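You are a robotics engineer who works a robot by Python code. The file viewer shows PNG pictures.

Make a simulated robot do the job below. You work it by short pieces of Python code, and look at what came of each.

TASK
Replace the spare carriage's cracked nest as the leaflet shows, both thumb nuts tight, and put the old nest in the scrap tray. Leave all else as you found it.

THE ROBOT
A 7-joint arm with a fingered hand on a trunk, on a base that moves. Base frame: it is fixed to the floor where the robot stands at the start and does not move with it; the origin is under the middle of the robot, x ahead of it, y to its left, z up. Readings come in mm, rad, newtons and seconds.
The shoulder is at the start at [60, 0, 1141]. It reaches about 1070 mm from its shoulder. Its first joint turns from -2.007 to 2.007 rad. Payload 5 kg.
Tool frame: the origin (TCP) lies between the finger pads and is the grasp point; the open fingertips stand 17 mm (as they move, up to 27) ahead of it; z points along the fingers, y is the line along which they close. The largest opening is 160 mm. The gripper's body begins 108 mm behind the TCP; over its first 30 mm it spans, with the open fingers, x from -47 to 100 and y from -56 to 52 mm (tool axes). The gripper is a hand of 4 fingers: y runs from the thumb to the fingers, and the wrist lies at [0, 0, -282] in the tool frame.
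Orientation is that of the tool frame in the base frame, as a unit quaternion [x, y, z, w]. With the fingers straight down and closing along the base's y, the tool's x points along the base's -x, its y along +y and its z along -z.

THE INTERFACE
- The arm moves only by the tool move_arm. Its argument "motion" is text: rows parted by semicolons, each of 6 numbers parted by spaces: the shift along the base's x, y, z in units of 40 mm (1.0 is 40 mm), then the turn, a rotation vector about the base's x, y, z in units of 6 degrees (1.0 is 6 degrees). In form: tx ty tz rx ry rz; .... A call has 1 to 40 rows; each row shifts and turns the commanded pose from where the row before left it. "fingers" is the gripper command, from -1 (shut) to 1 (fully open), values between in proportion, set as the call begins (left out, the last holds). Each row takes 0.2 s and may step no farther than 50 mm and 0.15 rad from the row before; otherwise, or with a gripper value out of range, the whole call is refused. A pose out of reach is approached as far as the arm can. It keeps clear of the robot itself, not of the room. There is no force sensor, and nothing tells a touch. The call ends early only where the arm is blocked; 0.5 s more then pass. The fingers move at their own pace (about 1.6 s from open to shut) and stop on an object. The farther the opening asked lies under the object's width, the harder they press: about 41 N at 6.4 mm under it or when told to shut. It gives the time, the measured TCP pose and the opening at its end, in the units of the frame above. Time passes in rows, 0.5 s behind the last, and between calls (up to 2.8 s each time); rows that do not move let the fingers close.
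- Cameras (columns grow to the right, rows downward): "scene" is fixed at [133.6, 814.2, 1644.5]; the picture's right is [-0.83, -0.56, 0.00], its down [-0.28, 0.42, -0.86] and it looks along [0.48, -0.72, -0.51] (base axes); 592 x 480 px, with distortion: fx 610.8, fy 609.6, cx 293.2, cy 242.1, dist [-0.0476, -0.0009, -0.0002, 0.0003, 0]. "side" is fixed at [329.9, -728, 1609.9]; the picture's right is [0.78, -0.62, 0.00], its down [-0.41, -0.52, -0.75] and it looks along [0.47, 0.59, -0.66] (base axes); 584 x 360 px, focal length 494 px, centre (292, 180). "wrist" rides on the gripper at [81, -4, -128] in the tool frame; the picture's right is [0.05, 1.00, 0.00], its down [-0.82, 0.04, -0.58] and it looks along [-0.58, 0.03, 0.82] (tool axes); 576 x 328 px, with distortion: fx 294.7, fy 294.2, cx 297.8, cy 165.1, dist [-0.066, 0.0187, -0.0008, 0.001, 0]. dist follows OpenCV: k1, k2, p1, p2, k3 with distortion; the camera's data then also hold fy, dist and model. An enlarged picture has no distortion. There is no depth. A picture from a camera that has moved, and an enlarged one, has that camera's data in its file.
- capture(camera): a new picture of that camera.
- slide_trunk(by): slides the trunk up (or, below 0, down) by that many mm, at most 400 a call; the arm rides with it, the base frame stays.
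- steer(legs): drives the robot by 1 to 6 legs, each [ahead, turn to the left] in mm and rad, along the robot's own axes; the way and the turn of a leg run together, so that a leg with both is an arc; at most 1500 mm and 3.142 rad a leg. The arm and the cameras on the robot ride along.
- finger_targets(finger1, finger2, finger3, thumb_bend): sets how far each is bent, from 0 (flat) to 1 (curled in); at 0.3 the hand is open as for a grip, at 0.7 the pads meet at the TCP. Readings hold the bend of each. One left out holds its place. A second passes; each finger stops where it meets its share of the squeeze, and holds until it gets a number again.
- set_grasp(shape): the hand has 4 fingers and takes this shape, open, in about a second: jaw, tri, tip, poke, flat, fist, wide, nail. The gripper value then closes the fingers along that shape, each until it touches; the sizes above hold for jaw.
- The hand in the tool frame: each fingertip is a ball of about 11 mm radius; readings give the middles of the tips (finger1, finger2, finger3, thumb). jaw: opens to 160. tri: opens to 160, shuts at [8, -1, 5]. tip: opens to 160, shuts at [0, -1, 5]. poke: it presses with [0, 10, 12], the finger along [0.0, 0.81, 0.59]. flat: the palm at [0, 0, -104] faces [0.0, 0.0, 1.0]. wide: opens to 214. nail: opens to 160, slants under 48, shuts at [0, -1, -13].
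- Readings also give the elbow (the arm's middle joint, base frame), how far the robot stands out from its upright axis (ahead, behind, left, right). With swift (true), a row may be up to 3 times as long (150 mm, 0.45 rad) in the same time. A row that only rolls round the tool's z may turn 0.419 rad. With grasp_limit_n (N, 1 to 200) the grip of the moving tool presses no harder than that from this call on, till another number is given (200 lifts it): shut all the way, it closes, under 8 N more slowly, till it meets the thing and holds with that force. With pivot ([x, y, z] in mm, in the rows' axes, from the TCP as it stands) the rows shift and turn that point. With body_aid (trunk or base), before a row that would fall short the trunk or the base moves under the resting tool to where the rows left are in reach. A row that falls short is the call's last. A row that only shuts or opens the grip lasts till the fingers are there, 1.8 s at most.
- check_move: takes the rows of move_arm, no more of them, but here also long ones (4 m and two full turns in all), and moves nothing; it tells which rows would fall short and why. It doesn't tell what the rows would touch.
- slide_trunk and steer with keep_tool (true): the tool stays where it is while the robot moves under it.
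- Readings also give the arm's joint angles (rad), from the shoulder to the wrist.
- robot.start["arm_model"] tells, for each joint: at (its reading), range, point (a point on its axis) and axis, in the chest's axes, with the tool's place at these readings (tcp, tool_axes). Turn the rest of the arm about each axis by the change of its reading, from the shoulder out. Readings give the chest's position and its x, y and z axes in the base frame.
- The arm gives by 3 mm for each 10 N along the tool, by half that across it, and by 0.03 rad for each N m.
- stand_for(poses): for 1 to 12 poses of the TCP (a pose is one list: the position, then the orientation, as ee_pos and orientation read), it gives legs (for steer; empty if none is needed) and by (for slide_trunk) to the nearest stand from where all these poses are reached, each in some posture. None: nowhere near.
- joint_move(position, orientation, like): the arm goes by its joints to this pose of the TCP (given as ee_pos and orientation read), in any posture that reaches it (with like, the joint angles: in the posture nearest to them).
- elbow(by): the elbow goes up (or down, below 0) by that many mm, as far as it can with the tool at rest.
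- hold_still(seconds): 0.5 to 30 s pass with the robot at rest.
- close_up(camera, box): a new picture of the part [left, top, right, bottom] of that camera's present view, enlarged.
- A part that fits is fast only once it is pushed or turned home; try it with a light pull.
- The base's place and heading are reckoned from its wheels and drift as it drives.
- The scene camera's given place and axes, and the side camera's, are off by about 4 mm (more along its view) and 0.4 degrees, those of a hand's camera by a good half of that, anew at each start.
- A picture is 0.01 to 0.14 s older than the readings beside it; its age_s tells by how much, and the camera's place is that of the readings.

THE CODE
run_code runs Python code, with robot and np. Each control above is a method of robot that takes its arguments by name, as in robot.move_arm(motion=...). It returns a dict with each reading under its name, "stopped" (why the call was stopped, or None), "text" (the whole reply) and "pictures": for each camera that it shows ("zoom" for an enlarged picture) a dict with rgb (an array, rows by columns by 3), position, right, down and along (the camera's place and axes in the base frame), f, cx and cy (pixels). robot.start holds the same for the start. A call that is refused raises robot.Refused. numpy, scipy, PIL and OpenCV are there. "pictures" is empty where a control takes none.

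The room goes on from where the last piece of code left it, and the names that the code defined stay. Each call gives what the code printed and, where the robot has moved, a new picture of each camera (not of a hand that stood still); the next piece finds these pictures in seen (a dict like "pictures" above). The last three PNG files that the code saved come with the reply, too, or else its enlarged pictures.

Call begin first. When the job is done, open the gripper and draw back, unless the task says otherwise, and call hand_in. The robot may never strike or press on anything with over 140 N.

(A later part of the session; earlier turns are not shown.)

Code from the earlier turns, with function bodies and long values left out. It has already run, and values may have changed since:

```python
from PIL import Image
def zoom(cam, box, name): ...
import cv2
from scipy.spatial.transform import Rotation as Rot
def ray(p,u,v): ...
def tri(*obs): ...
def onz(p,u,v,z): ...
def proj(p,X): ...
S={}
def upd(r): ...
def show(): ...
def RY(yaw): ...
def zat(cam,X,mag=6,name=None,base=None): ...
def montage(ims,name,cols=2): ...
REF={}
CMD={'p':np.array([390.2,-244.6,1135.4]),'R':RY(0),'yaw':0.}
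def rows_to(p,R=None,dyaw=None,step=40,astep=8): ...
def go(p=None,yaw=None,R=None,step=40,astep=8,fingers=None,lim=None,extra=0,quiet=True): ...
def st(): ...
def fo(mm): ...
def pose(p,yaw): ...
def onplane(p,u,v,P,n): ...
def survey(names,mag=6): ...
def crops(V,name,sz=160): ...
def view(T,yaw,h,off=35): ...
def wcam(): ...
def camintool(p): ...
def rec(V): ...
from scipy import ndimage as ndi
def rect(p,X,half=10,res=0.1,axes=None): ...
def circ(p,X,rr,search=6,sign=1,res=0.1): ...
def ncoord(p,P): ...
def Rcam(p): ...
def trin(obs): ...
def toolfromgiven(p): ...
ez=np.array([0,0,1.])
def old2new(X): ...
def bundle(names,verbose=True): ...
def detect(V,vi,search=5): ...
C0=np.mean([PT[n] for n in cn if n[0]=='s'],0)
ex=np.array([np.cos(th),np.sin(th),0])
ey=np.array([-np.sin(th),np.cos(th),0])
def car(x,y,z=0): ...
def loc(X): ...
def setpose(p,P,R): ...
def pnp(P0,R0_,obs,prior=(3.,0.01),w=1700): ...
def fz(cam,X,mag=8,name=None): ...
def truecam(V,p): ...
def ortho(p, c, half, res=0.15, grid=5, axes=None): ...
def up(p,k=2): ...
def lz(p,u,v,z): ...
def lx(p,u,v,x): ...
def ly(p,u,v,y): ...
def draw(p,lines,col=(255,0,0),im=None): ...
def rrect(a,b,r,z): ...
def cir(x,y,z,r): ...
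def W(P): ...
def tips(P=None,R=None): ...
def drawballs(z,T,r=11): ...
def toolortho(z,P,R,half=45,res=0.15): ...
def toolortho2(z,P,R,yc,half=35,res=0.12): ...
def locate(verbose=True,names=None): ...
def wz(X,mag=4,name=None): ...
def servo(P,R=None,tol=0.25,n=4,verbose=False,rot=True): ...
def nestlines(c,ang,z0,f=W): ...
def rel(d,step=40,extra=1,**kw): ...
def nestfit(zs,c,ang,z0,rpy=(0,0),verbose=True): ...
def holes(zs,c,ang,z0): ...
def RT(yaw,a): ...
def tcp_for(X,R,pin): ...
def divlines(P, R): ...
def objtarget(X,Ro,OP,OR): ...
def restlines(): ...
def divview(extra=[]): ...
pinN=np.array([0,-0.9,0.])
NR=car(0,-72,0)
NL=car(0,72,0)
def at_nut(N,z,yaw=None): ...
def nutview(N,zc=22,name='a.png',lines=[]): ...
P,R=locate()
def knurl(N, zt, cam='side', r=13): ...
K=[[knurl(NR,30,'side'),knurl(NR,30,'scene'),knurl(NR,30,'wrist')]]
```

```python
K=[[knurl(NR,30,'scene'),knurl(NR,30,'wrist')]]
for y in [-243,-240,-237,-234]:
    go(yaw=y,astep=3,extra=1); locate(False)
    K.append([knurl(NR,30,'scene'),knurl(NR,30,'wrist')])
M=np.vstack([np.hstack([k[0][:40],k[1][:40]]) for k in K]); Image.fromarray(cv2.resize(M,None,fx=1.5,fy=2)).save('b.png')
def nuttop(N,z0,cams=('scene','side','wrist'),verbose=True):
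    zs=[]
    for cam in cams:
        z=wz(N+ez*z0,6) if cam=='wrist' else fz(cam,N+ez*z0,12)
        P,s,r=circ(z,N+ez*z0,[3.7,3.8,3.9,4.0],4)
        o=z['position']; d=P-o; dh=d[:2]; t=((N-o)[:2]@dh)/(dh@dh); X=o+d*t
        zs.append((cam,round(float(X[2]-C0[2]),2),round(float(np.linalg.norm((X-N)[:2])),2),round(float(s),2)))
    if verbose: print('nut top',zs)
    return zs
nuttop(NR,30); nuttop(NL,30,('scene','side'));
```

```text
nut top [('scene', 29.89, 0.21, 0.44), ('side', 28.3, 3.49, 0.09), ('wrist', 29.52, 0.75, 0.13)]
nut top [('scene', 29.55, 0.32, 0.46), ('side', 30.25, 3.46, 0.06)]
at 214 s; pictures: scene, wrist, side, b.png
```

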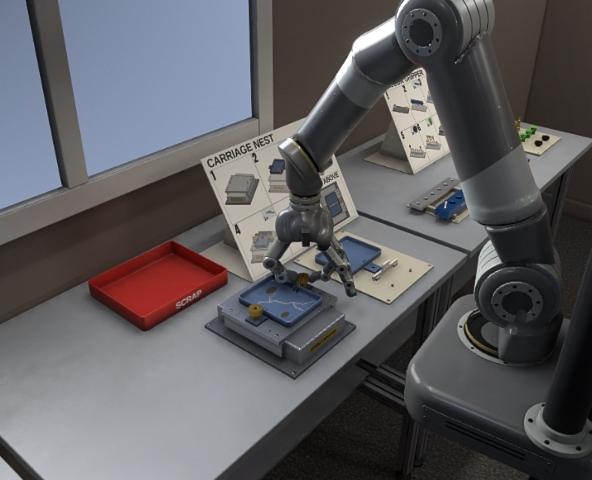

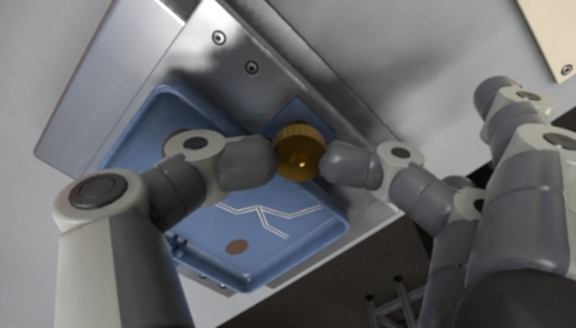

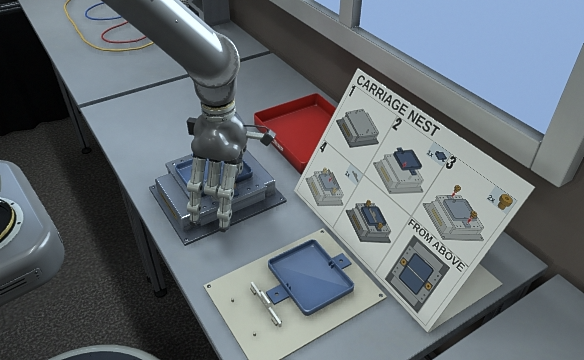

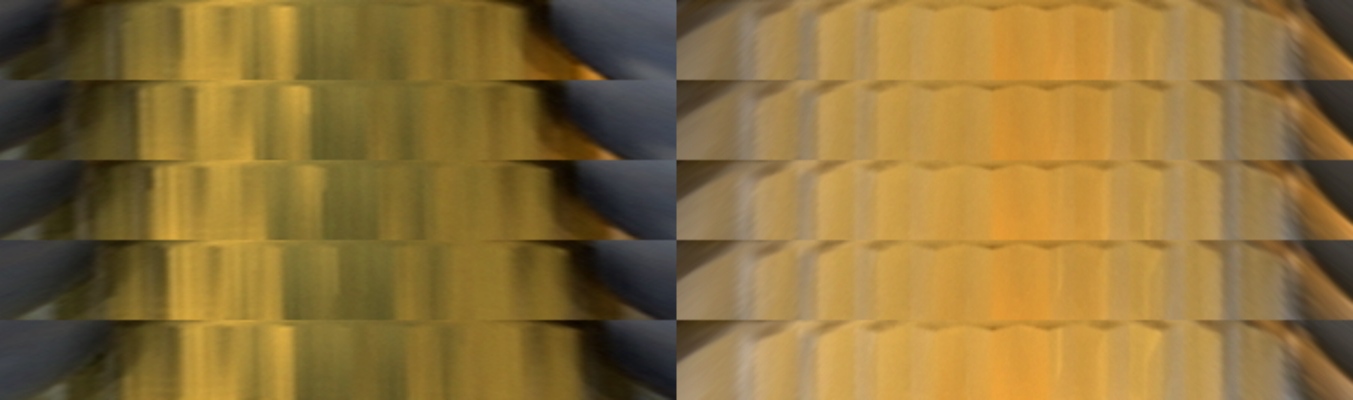

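```python
go(CMD['p']+ez*0.6+0*ex,yaw=-186,astep=6,extra=1,quiet=False); locate(); print(S['fingertips'])
nutview(NR,name='b.png')
go(yaw=-96,astep=6,extra=1,quiet=False); locate(); print(S['fingertips'])
go(fingers=fo(38),extra=5); show(); locate()
def ringfit(z,X,r,search=4,res=0.1):
    half=search+r+1.5
    im=rect(z,X,half,res).astype(float); im=ndi.gaussian_filter(np.log(im+15),(1.5,1.5,0))
    gx=np.stack([ndi.sobel(im[...,c],1) for c in range(3)],-1); gy=np.stack([ndi.sobel(im[...,c],0) for c in range(3)],-1)
    a=(gx*gx).sum(-1);b=(gx*gy).sum(-1);c_=(gy*gy).sum(-1); m=a+c_; w_=1/(m+0.15)
    k=int(r/res)+4; yy,xx=np.mgrid[-k:k+1,-k:k+1]; d=np.hypot(xx,yy)+1e-9; w=np.exp(-0.5*((d-r/res)/1.2)**2); w/=w.sum()
    c2=(xx**2-yy**2)/d**2; s2=2*xx*yy/d**2
    sc=cv2.filter2D((a-c_)*w_,-1,w*c2)+cv2.filter2D(2*b*w_,-1,w*s2)
    c=(im.shape[0]-1)//2; ns=int(search/res); sub=sc[c-ns:c+ns+1,c-ns:c+ns+1]; i,j=np.unravel_index(sub.argmax(),sub.shape)
    return np.array(X)+[(j-ns)*res,(i-ns)*res,0],sub[i,j]
def goldtop(z,N,z0):
    # silhouette of the head's far top edge -> height
    o=z['position']; d=(N-o)[:2]; a0=np.arctan2(d[1],d[0]); hs=np.arange(z0-4,z0+6,0.05); out=[]
    im=z['rgb'].astype(np.float32); g=(im[...,0]-im[...,2])/(im[...,0]+im[...,2]+10)
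    for a in a0+np.radians(np.arange(-45,46,5)):
        Pn=N+np.array([12.85*np.cos(a),12.85*np.sin(a),0])+hs[:,None]*ez
        uv=proj(z,Pn); v=ndi.map_coordinates(g,[uv[:,1],uv[:,0]],order=1); dv=-ndi.gaussian_filter1d(v,5,order=1)
        if v[:20].mean()>0.3 and v[-20:].mean()<0.25: out.append(hs[dv.argmax()])
    return (round(float(np.median(out)),2),len(out)) if out else (None,0)
def height(N,z0,cams=('scene','side','wrist')):
    return {c:goldtop(wz(N+ez*z0,5) if c=='wrist' else fz(c,N+ez*z0,12),N,z0) for c in cams}
print('ref',[goldtop(REF[k,c],N,30) for k,N in (('nutR',NR),('nutL',NL)) for c in ('scene','side')])
print(height(NR,30))
nutview(NR)
```

```text
t 215.5 pos [685.4 -69.1 937.4] err [-4.11  1.69 -0.33] yaw -186.0 aerr [-0.22  0.01  0.35] open 18.0 J [-0.099, 0.298, -0.295, 2.176, -0.077, 0.787, 1.182] roll [3.84, -4.887] chest [204.6, 1.1, 1140.7]
true [ -2.94 -72.57  15.73] vs cmd [-3.43 -0.41  0.05] rot vs cmd [-0.2   0.04  0.26] vs read [ 0.25 -0.54 -0.02] ['sR0', 'sL1', 'sR1', 'sR2'] rms 0.14
[[30.0, 94.3, 4.8], [0.1, 18.3, -12.7], [-30.6, 94.2, 5.0], [0.3, -21.7, -15.1]]
t 219.0 pos [688.8 -73.7 938.8] err [-0.71 -2.91  1.07] yaw -96.0 aerr [ 0.12 -0.37  0.34] open 17.8 J [0.183, 0.293, 0.003, 2.166, -0.194, 0.787, -0.295] roll [5.411, -3.316] chest [205.0, 0.7, 1140.7]
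true [  0.5  -74.6   15.96] vs cmd [ 0.01 -2.44  0.28] rot vs cmd [ 0.14 -0.28  0.39] vs read [ 0.16  0.08 -0.72] ['sR2', 'b1'] rms 0.05
[[30.0, 94.3, 4.8], [0.1, 18.3, -12.7], [-30.6, 94.2, 5.0], [0.3, -21.7, -15.1]]
t 221.1 pos [687.2 -69.6 939.5] q [0.742, 0.671, 0.005, -0.001] open 38.5 tips [[29.3, 124.1, -13.7], [0.4, 29.2, -12.1], [-29.8, 121.8, -11.4], [-0.2, -31.9, -14.0]] bend [0.02, 0.65, 0.03, 0.5] J [0.176, 0.288, 0.005, 2.171, -0.195, 0.791, -0.284]
true [ -2.33 -70.71  16.8 ] vs cmd [-2.82  1.46  1.12] rot vs cmd [ 0.14 -0.1   0.18] vs read [-0.17  0.6   0.15] ['b0', 'b1'] rms 0.03
ref [(29.95, 19), (29.85, 19), (29.95, 19), (29.8, 19)]
{'scene': (30.4, 19), 'side': (30.3, 19), 'wrist': (30.6, 19)}
at 221 s; pictures: scene, wrist, side, b.png, a.png
```

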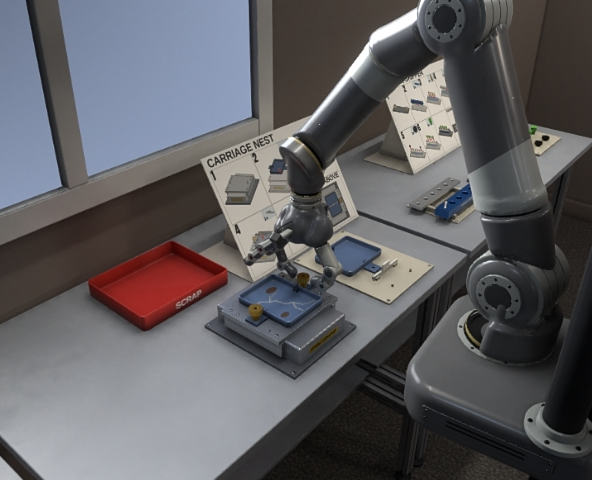

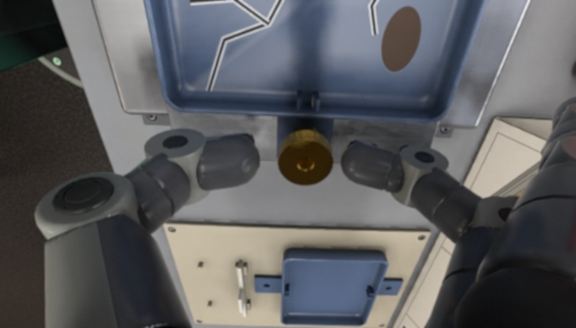

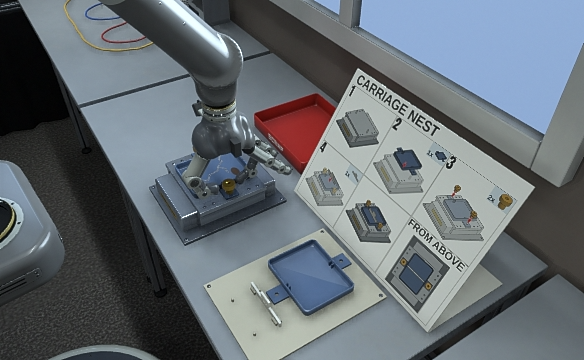

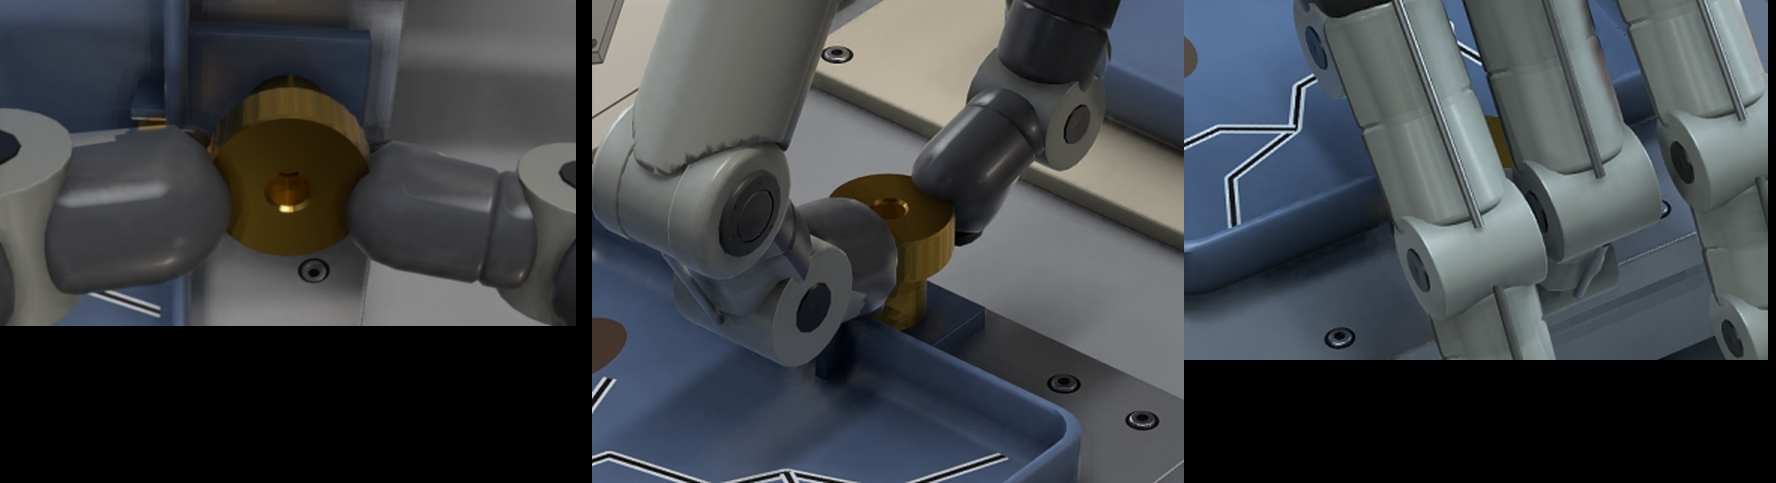

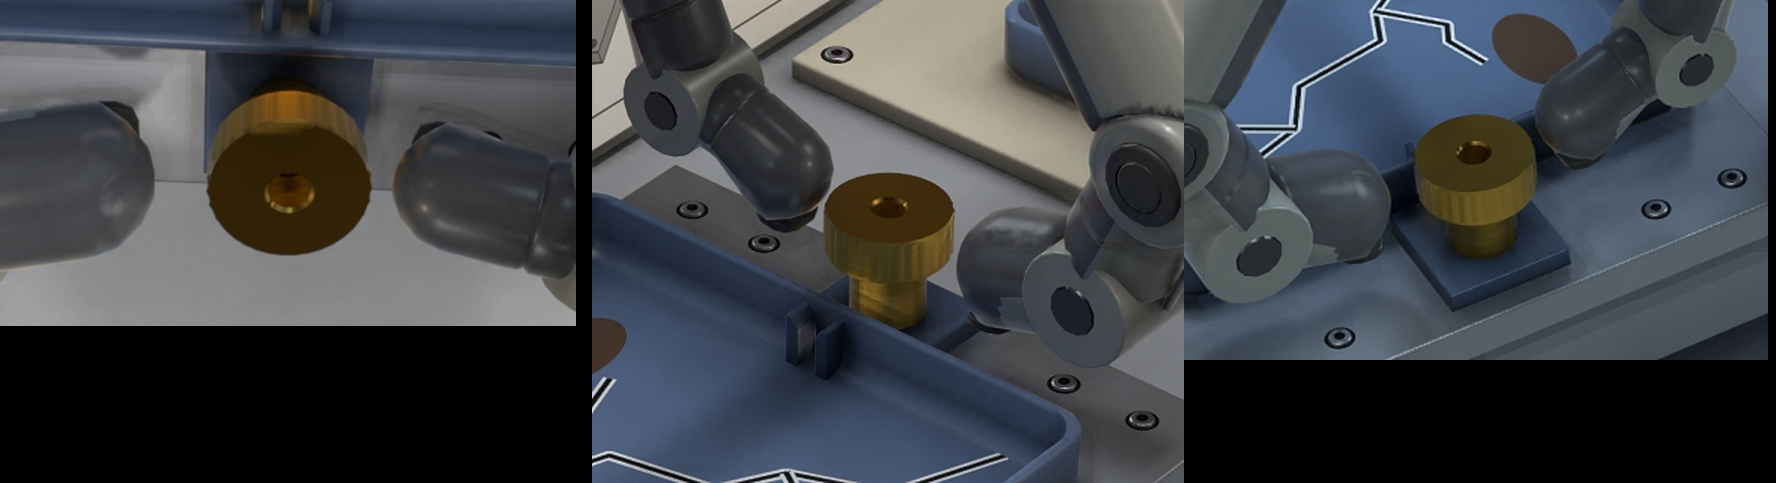

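```python
def path(poses,fingers=None,lim=None,extra=1):
    rows=[];p=CMD['p'];R=CMD['R']
    for q,Q in poses:
        rows.append(' '.join('%.6f'%x for x in list((q-p)/40)+list(np.degrees((Q*R.inv()).as_rotvec())/6))); p,R=q,Q
    rows+=['0 0 0 0 0 0']*extra
    kw={}
    if fingers is not None: kw['fingers']=fingers
    if lim is not None: kw['grasp_limit_n']=lim
    assert len(rows)<=40
    r=upd(robot.move_arm(motion=';'.join(rows),**kw))
    CMD['p']=np.array(p);CMD['R']=R
    if r.get('stopped'): print(r['text']); raise RuntimeError('stopped')
def spin(arm,dyaw,dz=0,astep=8,shift=np.zeros(3),**kw):
    # arm: vector from the axis to the TCP (world, horizontal)
    n=int(np.ceil(abs(dyaw)/astep)); p0=CMD['p'].copy();R0_=CMD['R']; arm=np.array([arm[0],arm[1],0.])
    poses=[]
    for k in range(1,n+1):
        Q=Rot.from_euler('z',dyaw*k/n,degrees=True); poses.append((p0-arm+Q.apply(arm)+(ez*dz+shift)*k/n,Q*R0_))
    path(poses,**kw); CMD['yaw']+=dyaw
def center(N,z,tol=0.45,n=3):
    for i in range(n+1):
        P,R=locate(False); e=at_nut(N,z)-P
        if (np.linalg.norm(e[:2])<tol and abs(e[2])<0.5) or i==n: break
        go(CMD['p']+e*(1.0 if i==0 else 0.8),step=3,extra=1)
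    return P,R,e
def intool(N,P,R): 
    v=R.inv().apply(N-P); return v[:2]
TOP={'R':30.45,'L':30.0}
def topof(N,z0):
    h=height(N,z0,('scene','side')); v=[x[0] for x in h.values() if x[1]>=8]
    return (float(np.mean(v))+0.1 if v else None),h
def unscrew_cycle(k,y0,y1,lim=12,pull=2.0):
    N=NR if k=='R' else NL; z=max(16.0,TOP[k]-17.5)
    spin(CMD['R'].apply(-pinN),y0-CMD['yaw'],astep=14)
    P,R,e=center(N,z)
    go(fingers=-1,lim=lim,extra=5); P,R=locate(False); t0=intool(N,P,R); o0=S['opening']; ft=S['fingertips']
    dz=(y1-y0)/360
    spin(P-N,y1-y0,dz=dz,astep=8); P,R=locate(False); t1=intool(N,P,R); zt=P[2]-C0[2]
    h1,hh=topof(N,TOP[k]+dz)
    go(CMD['p']+ez*pull,extra=1); P,R=locate(False); h2,hh2=topof(N,TOP[k]+dz+1)
    print('%s centring err %s nut in tool %s -> %s open %.1f spare %s z %.1f top %s pulled %s (tool +%.1f)'%(k,e,t0,t1,o0,ft[0],zt,h1,h2,P[2]-C0[2]-zt))
    go(CMD['p']-ez*pull,extra=1)
    if h1 is None or h2 is None or h2-h1>0.5: print('   may be free',hh,hh2); return True
    TOP[k]=h1
    go(fingers=fo(38),extra=3)
    return False
for i in range(2):
    if unscrew_cycle('R',-276,-96): break
nutview(NR)
```

```text
R centring err [-0.17  0.26  0.09] nut in tool [ 0.16 -1.4 ] -> [ 0.38 -1.7 ] open 20.5 spare [29.8, 98.2, 4.4] z 16.3 top 30.950000000000003 pulled 30.94 (tool +0.9)
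R centring err [0.2  0.07 0.38] nut in tool [-0.19 -1.55] -> [-0.49 -2.01] open 20.2 spare [30.0, 97.3, 3.2] z 15.5 top 31.425000000000004 pulled 31.425 (tool +0.7)
at 249 s; pictures: scene, wrist, side, a.png
```

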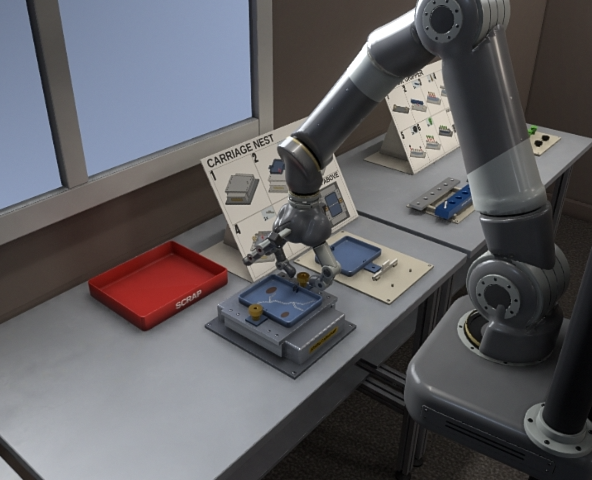

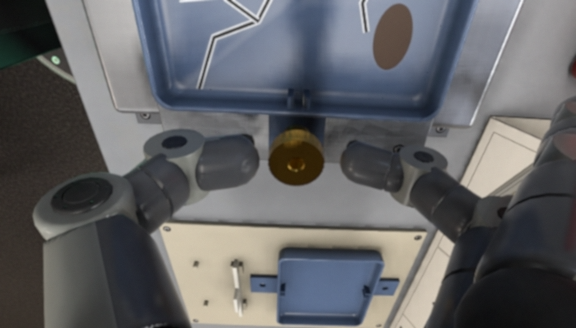

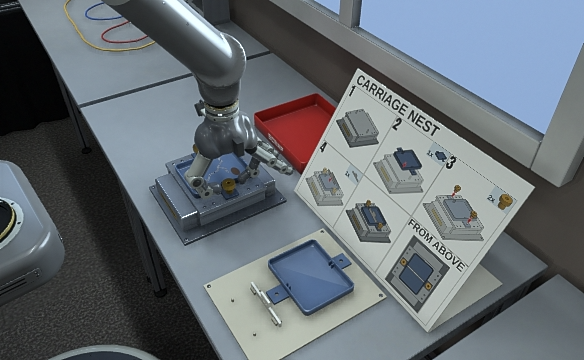

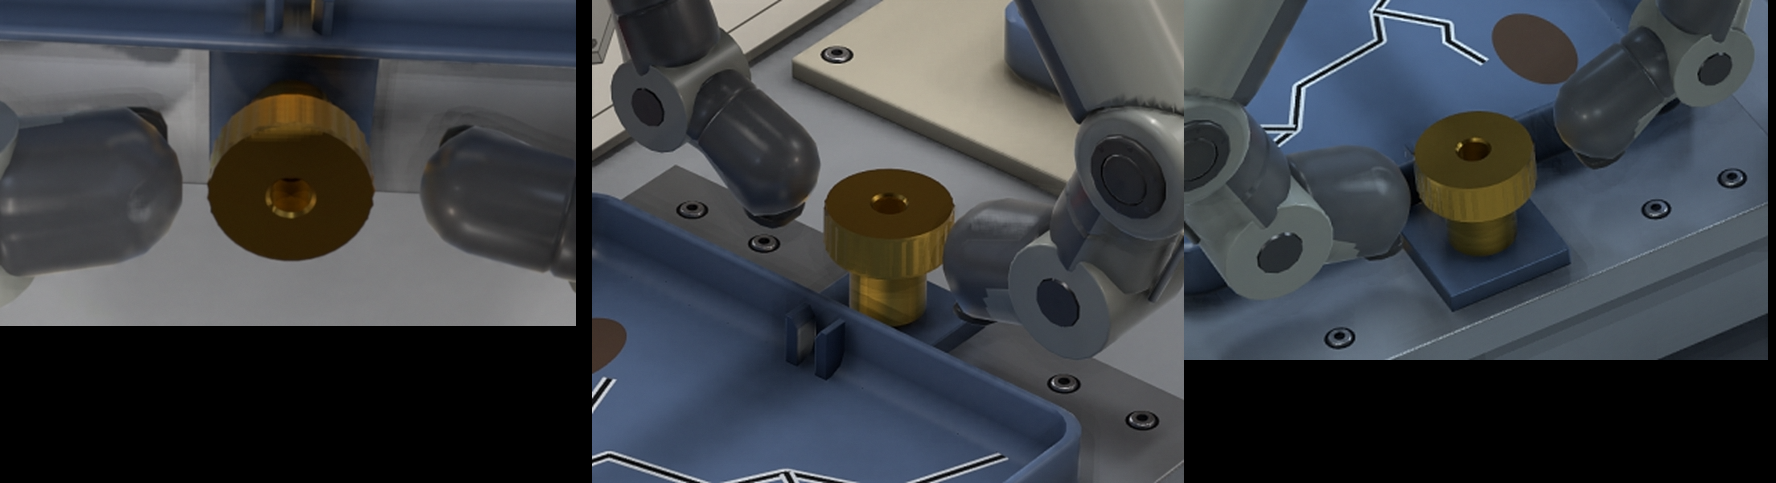

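```python
pinN=np.array([0,-1.4,0.])
for i in range(8):
    if unscrew_cycle('R',-276,-96): break
st(); nutview(NR,26)
```

```text
R centring err [-0.68  0.29  0.19] nut in tool [-0.62 -1.22] -> [-0.78 -0.75] open 19.8 spare [30.2, 98.6, 3.2] z 16.1 top 31.93 pulled 31.93 (tool +0.6)
R centring err [-0.07  0.32 -0.38] nut in tool [ 0.08 -1.61] -> [ 0.44 -1.79] open 19.6 spare [29.7, 94.4, 5.0] z 16.7 top 32.405 pulled 32.455000000000005 (tool +0.8)
R centring err [-0.09 -0.09 -0.25] nut in tool [-0.2  -1.76] -> [-0.38 -1.67] open 20.3 spare [30.8, 106.7, -0.9] z 16.5 top 32.910000000000004 pulled 32.935 (tool +0.5)
R centring err [ 0.4   0.13 -0.05] nut in tool [-0.13 -1.98] -> [-0.47 -2.93] open 20.4 spare [29.5, 95.9, 4.2] z 15.9 top 33.46 pulled 33.434999999999995 (tool +0.8)
R centring err [-0.45 -0.13  0.1 ] nut in tool [ 0.21 -1.42] -> [ 0.07 -1.65] open 19.0 spare [29.6, 95.2, 4.4] z 15.9 top 33.96 pulled 33.885 (tool +0.7)
STOPPED stopped in row 2: the arm was blocked; the commanded pose is now the measured one
time_s: 327.6
ee_pos: [685.6, -55.1, 936.9]
orientation: [0.81, -0.587, -0.006, -0.004]
opening: 37.6
shape: nail
bend: [0.27, 0.72, 0.27, 0.47]
fingertips: [[29.9, 95.3, 4.4], [-0.9, 17.6, -16.6], [-29.9, 95.0, 4.2], [-0.7, -34.5, -14.7]]
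joint angles: [-0.213, 0.312, -0.396, 2.169, -0.01, 0.815, 2.299]
elbow: [418.3, 19.2, 1494.4]
joints allow a turn about the tool's z of: [2.443, -6.283]
trunk travel left (down, up): [-750.0, 240.0]
robot x, y, heading: [206.1, 1.3, 0.004]
stands out: [576.0, 302.0, 345.0, 345.0]
chest position: [204.7, -0.2, 1140.7]
chest axes: [[1.0, 0.0092, 0.0008], [-0.0092, 1.0, 0.0012], [-0.0008, -0.0012, 1.0]]
stopped in row 2: the arm was blocked; the commanded pose is now the measured one
Traceback (most recent call last):
  File "code45", line 4, in <module>
    if unscrew_cycle('R',-276,-96): break
       ~~~~~~~~~~~~~^^^^^^^^^^^^^^
  File "code44", line 36, in unscrew_cycle
    P,R,e=center(N,z)
          ~~~~~~^^^^^
  File "code44", line 25, in center
    go(CMD['p']+e*(1.0 if i==0 else 0.8),step=3,extra=1)
    ~~^^^^^^^^^^^^^^^^^^^^^^^^^^^^^^^^^^^^^^^^^^^^^^^^^^
  File "code8", line 33, in go
    print(r['text']); raise RuntimeError('stopped')
                      ^^^^^^^^^^^^^^^^^^^^^^^^^^^^^
RuntimeError: stopped
at 328 s; pictures: scene, wrist, side, 1232_zoom.png, 1233_zoom.png, 1234_zoom.png
```

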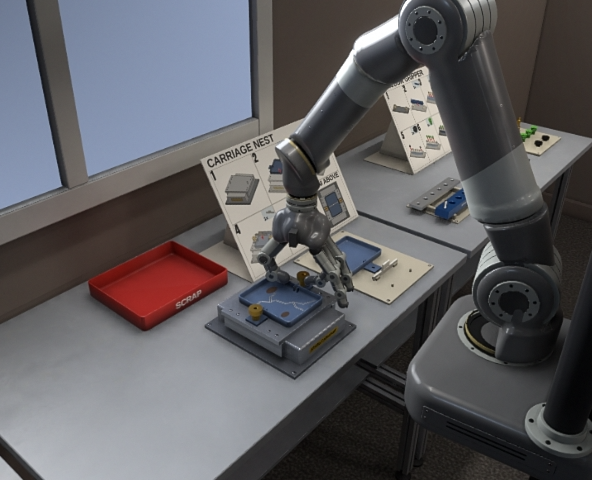

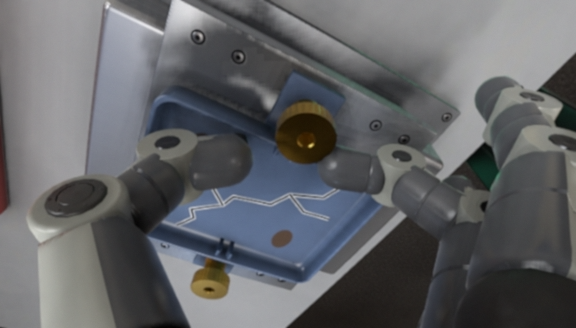

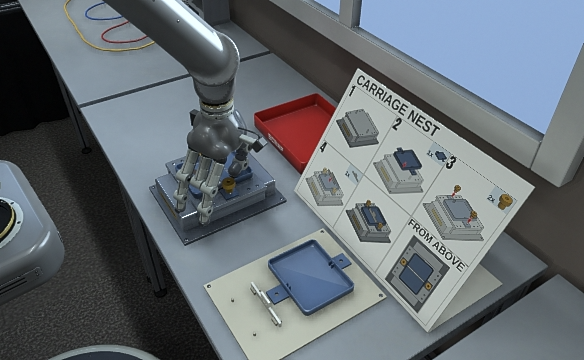

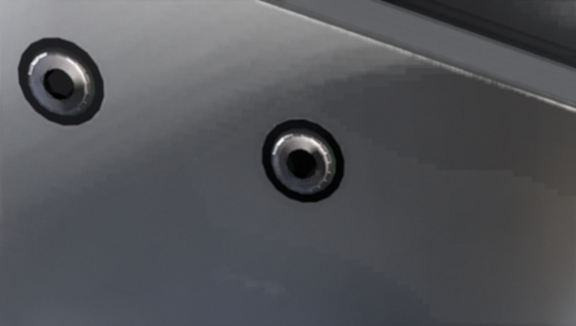

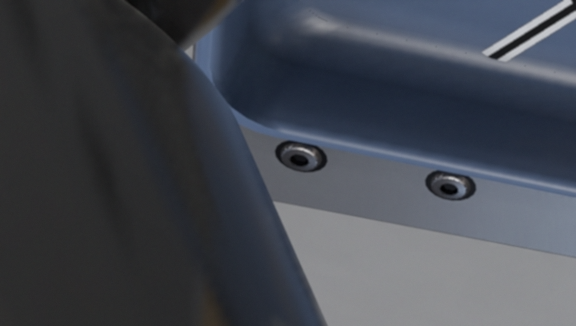

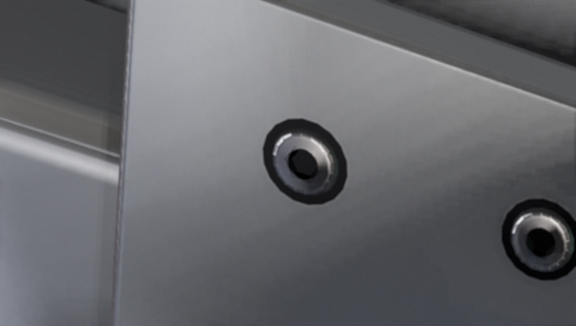

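```python
CMD['p']=np.array(S['ee_pos']); CMD['R']=Rot.from_quat(S['orientation'])
ty=CMD['R'].apply([0,1,0]); CMD['yaw']=np.degrees(np.arctan2(ty[1],ty[0]))-90; 
if CMD['yaw']>0: CMD['yaw']-=360
print(CMD['yaw'])
r=upd(robot.hold_still(seconds=0.5)); show()
P,R=locate(); T=tips(P,R); print(loc(T))
montage([wz(NR+ez*20,2.5),wz(T[1],4),fz('scene',NR+ez*20+ey*10,8),fz('side',NR+ez*20,7)],'a.png',2)
```

```text
-251.86080526442908
t 328.1 pos [685.8 -50.6 937.3] q [0.772, -0.636, -0.002, 0.0] open 45.4 tips [[30.2, 120.3, -11.2], [0.5, 29.5, -12.4], [-30.7, 121.3, -11.3], [-0.5, -33.3, -14.1]] bend [0.04, 0.65, 0.04, 0.5] J [-0.246, 0.314, -0.428, 2.171, -0.005, 0.813, 2.423]
true [ -3.99 -53.1   15.71] vs cmd [1.03 3.85 0.86] rot vs cmd [-0.67 -0.   -6.96] vs read [0.59 0.15 0.46] ['sR0', 'sR1', 'sL2', 'sR2', 'sL3', 'sR3'] rms 0.12
[[-110.04 -117.37   27.23]
 [ -31.99  -62.28   28.21]
 [-128.91  -59.46   27.52]
 [  27.75  -42.86   29.7 ]]
at 328 s; pictures: scene, wrist, side, a.png
```

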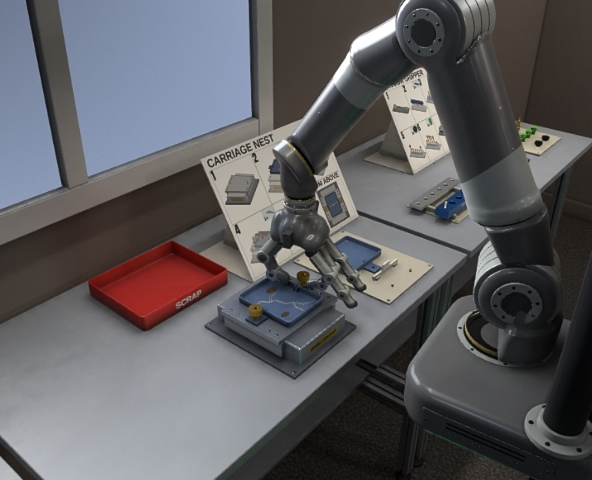

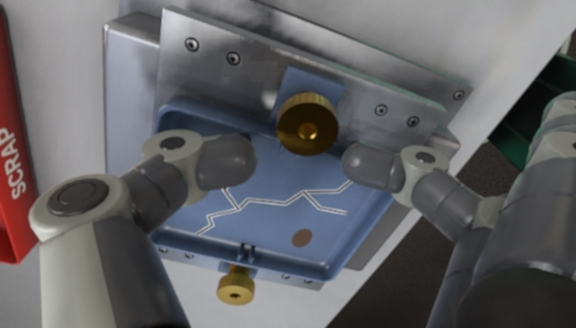

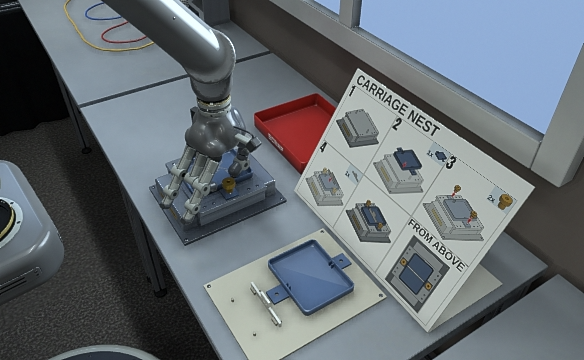

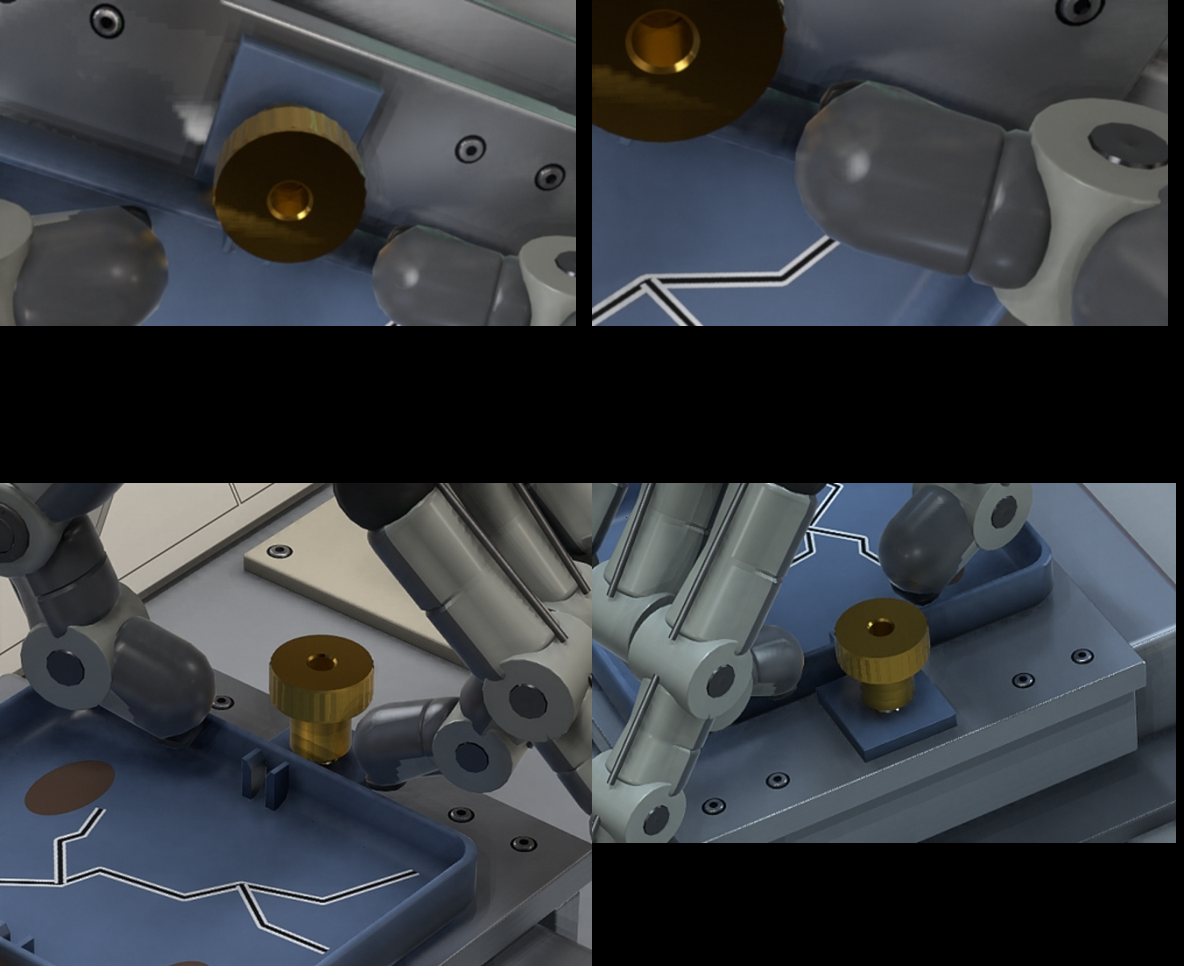

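```python
CMD['p']=np.array(S['ee_pos']); CMD['R']=Rot.from_quat(S['orientation'])
r=upd(robot.move_arm(motion='0 0 0.1 0 0 0;0 0 0.1 0 0 0;0 0 0.15 0 0 0;0 0 0.2 0 0 0;0 0 0.25 0 0 0;0 0 0 0 0 0')); show(); print(S['robot x, y, heading'],S['chest position'],S['chest axes'])
CMD['p']=np.array(S['ee_pos']); CMD['R']=Rot.from_quat(S['orientation'])
ty=CMD['R'].apply([0,1,0]); CMD['yaw']=np.degrees(np.arctan2(ty[1],ty[0]))-90
if CMD['yaw']>0: CMD['yaw']-=360
print(CMD['yaw'])
P,R=locate()
print(topof(NR,34))
L=nestlines([0,0],0,0)
montage([draw(z,L) for z in [fz('scene',car(0,0,10),6),fz('side',car(0,0,10),6)]],'a.png')
```

```text
t 329.5 pos [686.4 -58.3 969.4] q [0.766, -0.643, -0.002, 0.001] open 37.1 tips [[30.3, 123.6, -15.7], [-0.1, 30.1, -10.6], [-30.3, 123.2, -13.9], [-0.4, -31.1, -13.6]] bend [0.01, 0.65, 0.01, 0.51] J [-0.264, 0.255, -0.456, 2.149, -0.075, 0.902, 2.442]
[206.0, 1.3, 0.006] [205.1, 0.5, 1140.4] [[0.9999, 0.0106, 0.0], [-0.0106, 0.9999, -0.0001], [0.0, 0.0001, 1.0]]
-260.0217064852475
true [ -3.66 -59.91  46.48] vs cmd [ 0.23  0.15 -0.87] rot vs cmd [ 0.08 -0.02  0.05] vs read [ 0.49  0.22 -0.67] ['sL0', 'sR0', 'sL1', 'sR1', 'sL2', 'sR2', 'sL3', 'sR3'] rms 0.09
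(33.925000000000004, {'scene': (33.9, 19), 'side': (33.75, 19)})
at 329 s; pictures: scene, wrist, side, a.png
```

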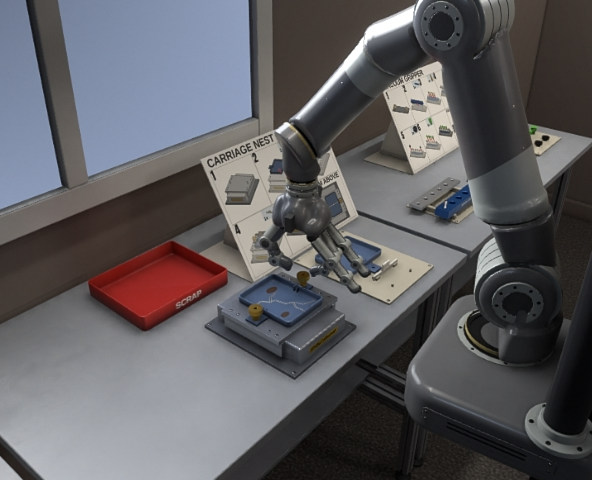

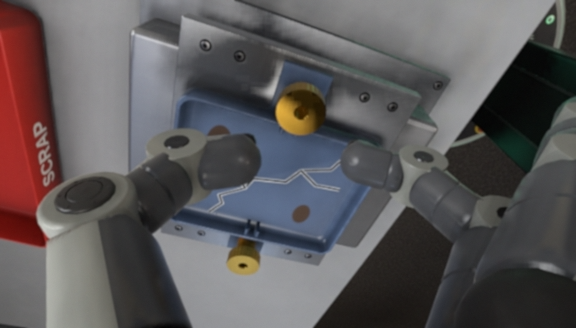

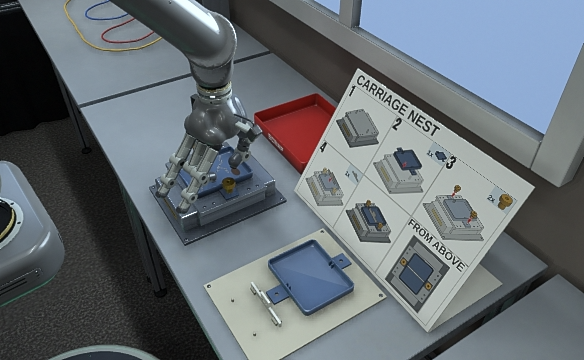

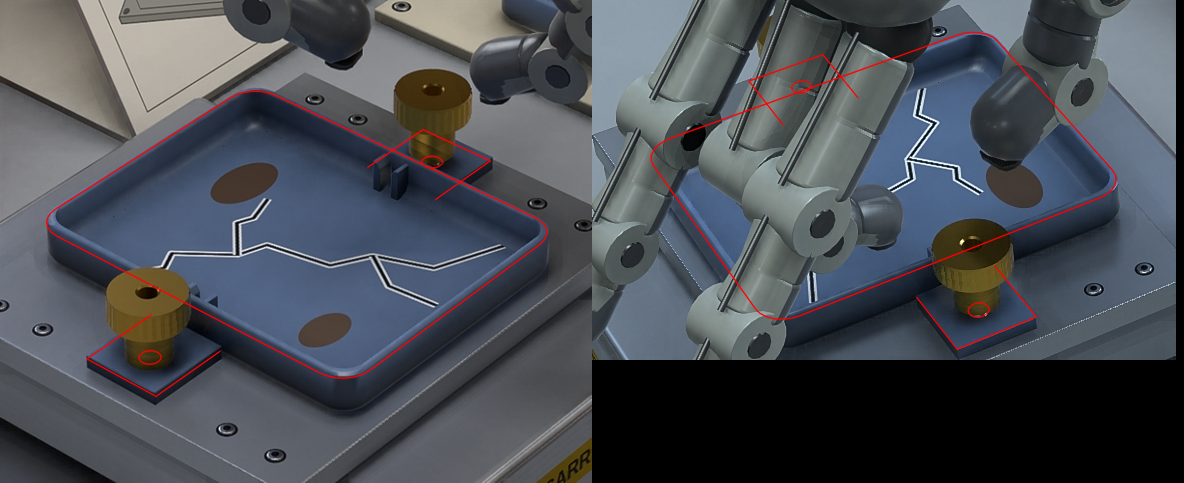

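```python
def center(N,z,tol=0.45,n=3,maxerr=3.5):
    for i in range(n+1):
        P,R=locate(False); e=at_nut(N,z)-P
        if np.linalg.norm(P-CMD['p'])>5 or np.degrees((R*CMD['R'].inv()).magnitude())>1.5: raise RuntimeError('off mark %s'%(P-CMD['p']))
        er=RY(CMD['yaw'])*R.inv()
        if (np.linalg.norm(e[:2])<tol and abs(e[2])<0.5 and np.degrees(er.magnitude())<0.5) or i==n: break
        go(CMD['p']+e*(1.0 if i==0 else 0.8),R=er*CMD['R'] if np.degrees(er.magnitude())>0.45 else None,step=4,extra=1)
    return P,R,e
def unscrew_cycle(k,y0,y1,lim=12,pull=2.0,zmin=17.0):
    N=NR if k=='R' else NL; z=max(zmin,TOP[k]-17.5)
    P,R=locate(False)
    if P[2]-C0[2]<23.5: go(CMD['p']+ez*(24.5-(P[2]-C0[2])),step=4,extra=0)
    spin(CMD['R'].apply(-pinN),y0-CMD['yaw'],astep=12)
    P,R,e=center(N,z)
    go(fingers=-1,lim=lim,extra=5); P,R=locate(False); t0=intool(N,P,R); o0=S['opening']; ft=S['fingertips']
    dz=(y1-y0)/360
    spin(P-N,y1-y0,dz=dz,astep=8); P,R=locate(False); t1=intool(N,P,R); zt=P[2]-C0[2]
    if np.linalg.norm(t1-t0)>3 or np.degrees((R*CMD['R'].inv()).magnitude())>2: raise RuntimeError('drift %s %s'%(t0,t1))
    h1,hh=topof(N,TOP[k]+dz)
    go(CMD['p']+ez*pull,extra=1); P,R=locate(False); h2,hh2=topof(N,TOP[k]+dz+1)
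    print('%s centring err %s nut in tool %s -> %s open %.1f z %.1f top %s pulled %s (tool +%.1f)'%(k,e,t0,t1,o0,zt,h1,h2,P[2]-C0[2]-zt))
    go(CMD['p']-ez*pull,extra=1)
    if h1 is None or h2 is None or h2-h1>0.5: print('   may be free',hh,hh2); return True
    TOP[k]=h1
    go(fingers=fo(38),extra=4)
    if S['fingertips'][1][1]<25 or S['fingertips'][3][1]>-28: raise RuntimeError('not open %s'%S['fingertips'])
    return False
P,R=locate(False)
go(CMD['p']+at_nut(NR,44)-P,R=RY(CMD['yaw']),step=6,extra=1)
TOP['R']=33.93
for i in range(4):
    if unscrew_cycle('R',-276,-96): break
st(); nutview(NR,26)
```

```text
R centring err [ 0.88 -0.33 -0.46] nut in tool [ 0.22 -2.08] -> [-0.07 -3.23] open 19.2 z 17.8 top 35.005 pulled 35.805 (tool +0.7)
   may be free {'scene': (34.83, 19), 'side': (34.98, 19)} {'scene': (35.63, 19), 'side': (35.78, 19)}
t 342.5 pos [692.5 -69.3 940.3] err [ 0.68  1.47 -0.5 ] yaw -96.0 aerr [0.09 0.24 0.09] open 19.1 J [0.258, 0.3, 0.089, 2.149, -0.25, 0.812, -0.241] roll [5.411, -3.316] chest [205.1, 0.4, 1140.5]
at 343 s; pictures: scene, wrist, side, a.png
```

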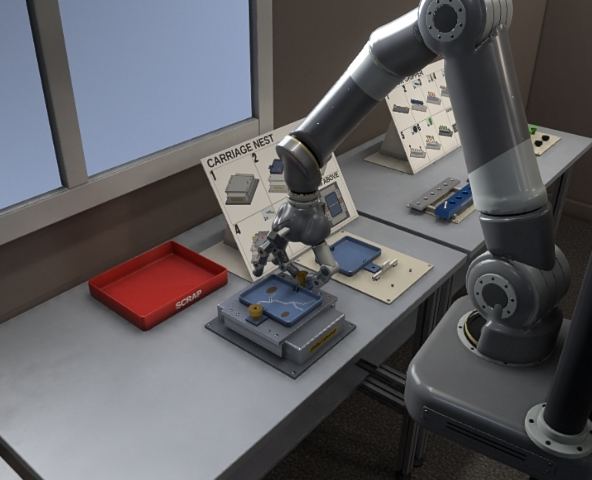

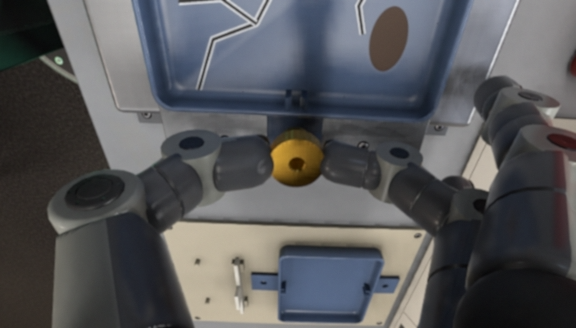

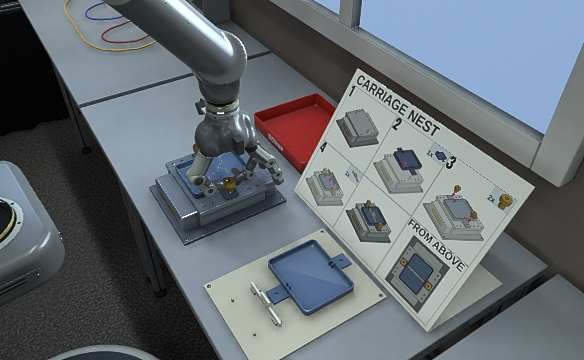

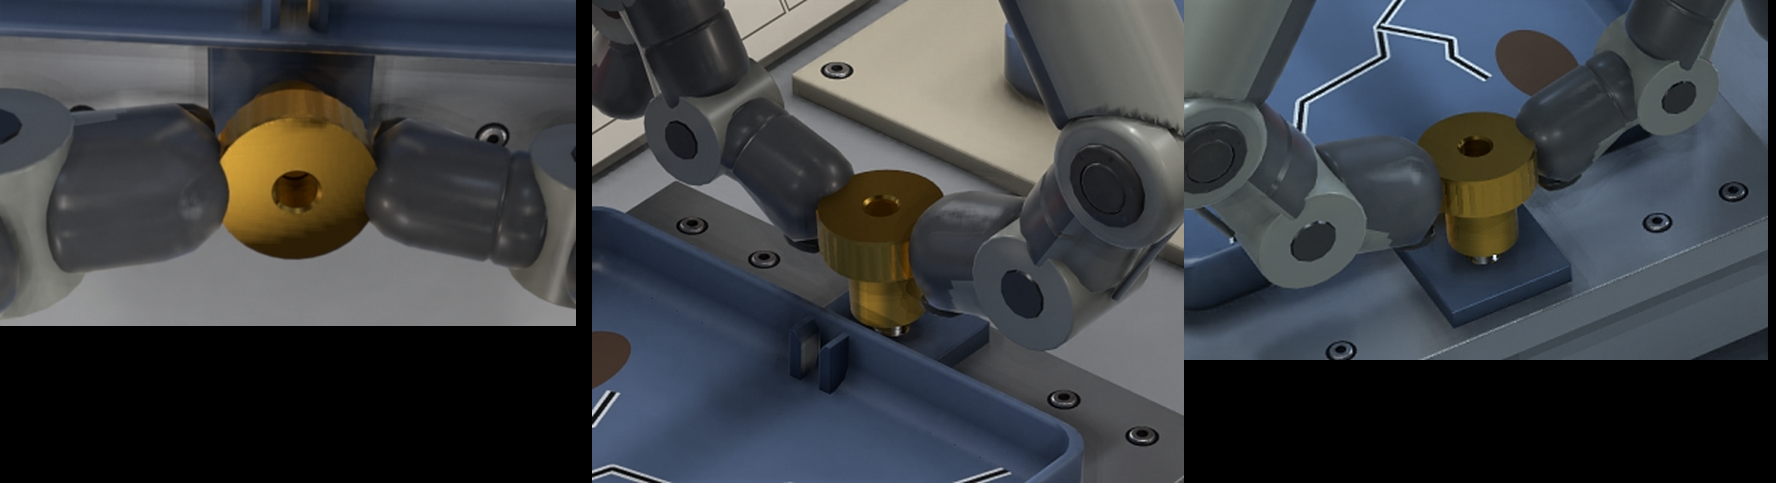

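```python
rel([-0.7,0,4],step=1.0); P,R=locate(); nutview(NR,26,'b.png')
rel([0,0,10],step=1.5); P,R=locate(); nutview(NR,30,'a.png'); show()
```

```text
true [  3.01 -70.99  21.22] vs cmd [ 0.92  0.92 -1.53] rot vs cmd [0.12 0.18 0.07] vs read [ 0.37 -0.02  0.23] ['b1'] rms 0.01
true [  2.84 -71.47  32.46] vs cmd [ 0.75  0.43 -0.29] rot vs cmd [0.19 0.01 0.16] vs read [-0.14  0.73 -0.42] ['sR1', 'sR2', 'sR3', 'b1'] rms 0.12
t 345.5 pos [692.1 -71.3 955.6] q [0.743, 0.67, 0.0, -0.001] open 19.1 tips [[29.4, 94.1, 5.1], [0.0, 17.4, -11.2], [-29.6, 94.2, 3.9], [-0.8, -25.0, -13.9]] bend [0.27, 0.72, 0.27, 0.54] J [0.26, 0.272, 0.091, 2.14, -0.257, 0.853, -0.258]
at 346 s; pictures: scene, wrist, side, b.png, a.png
```

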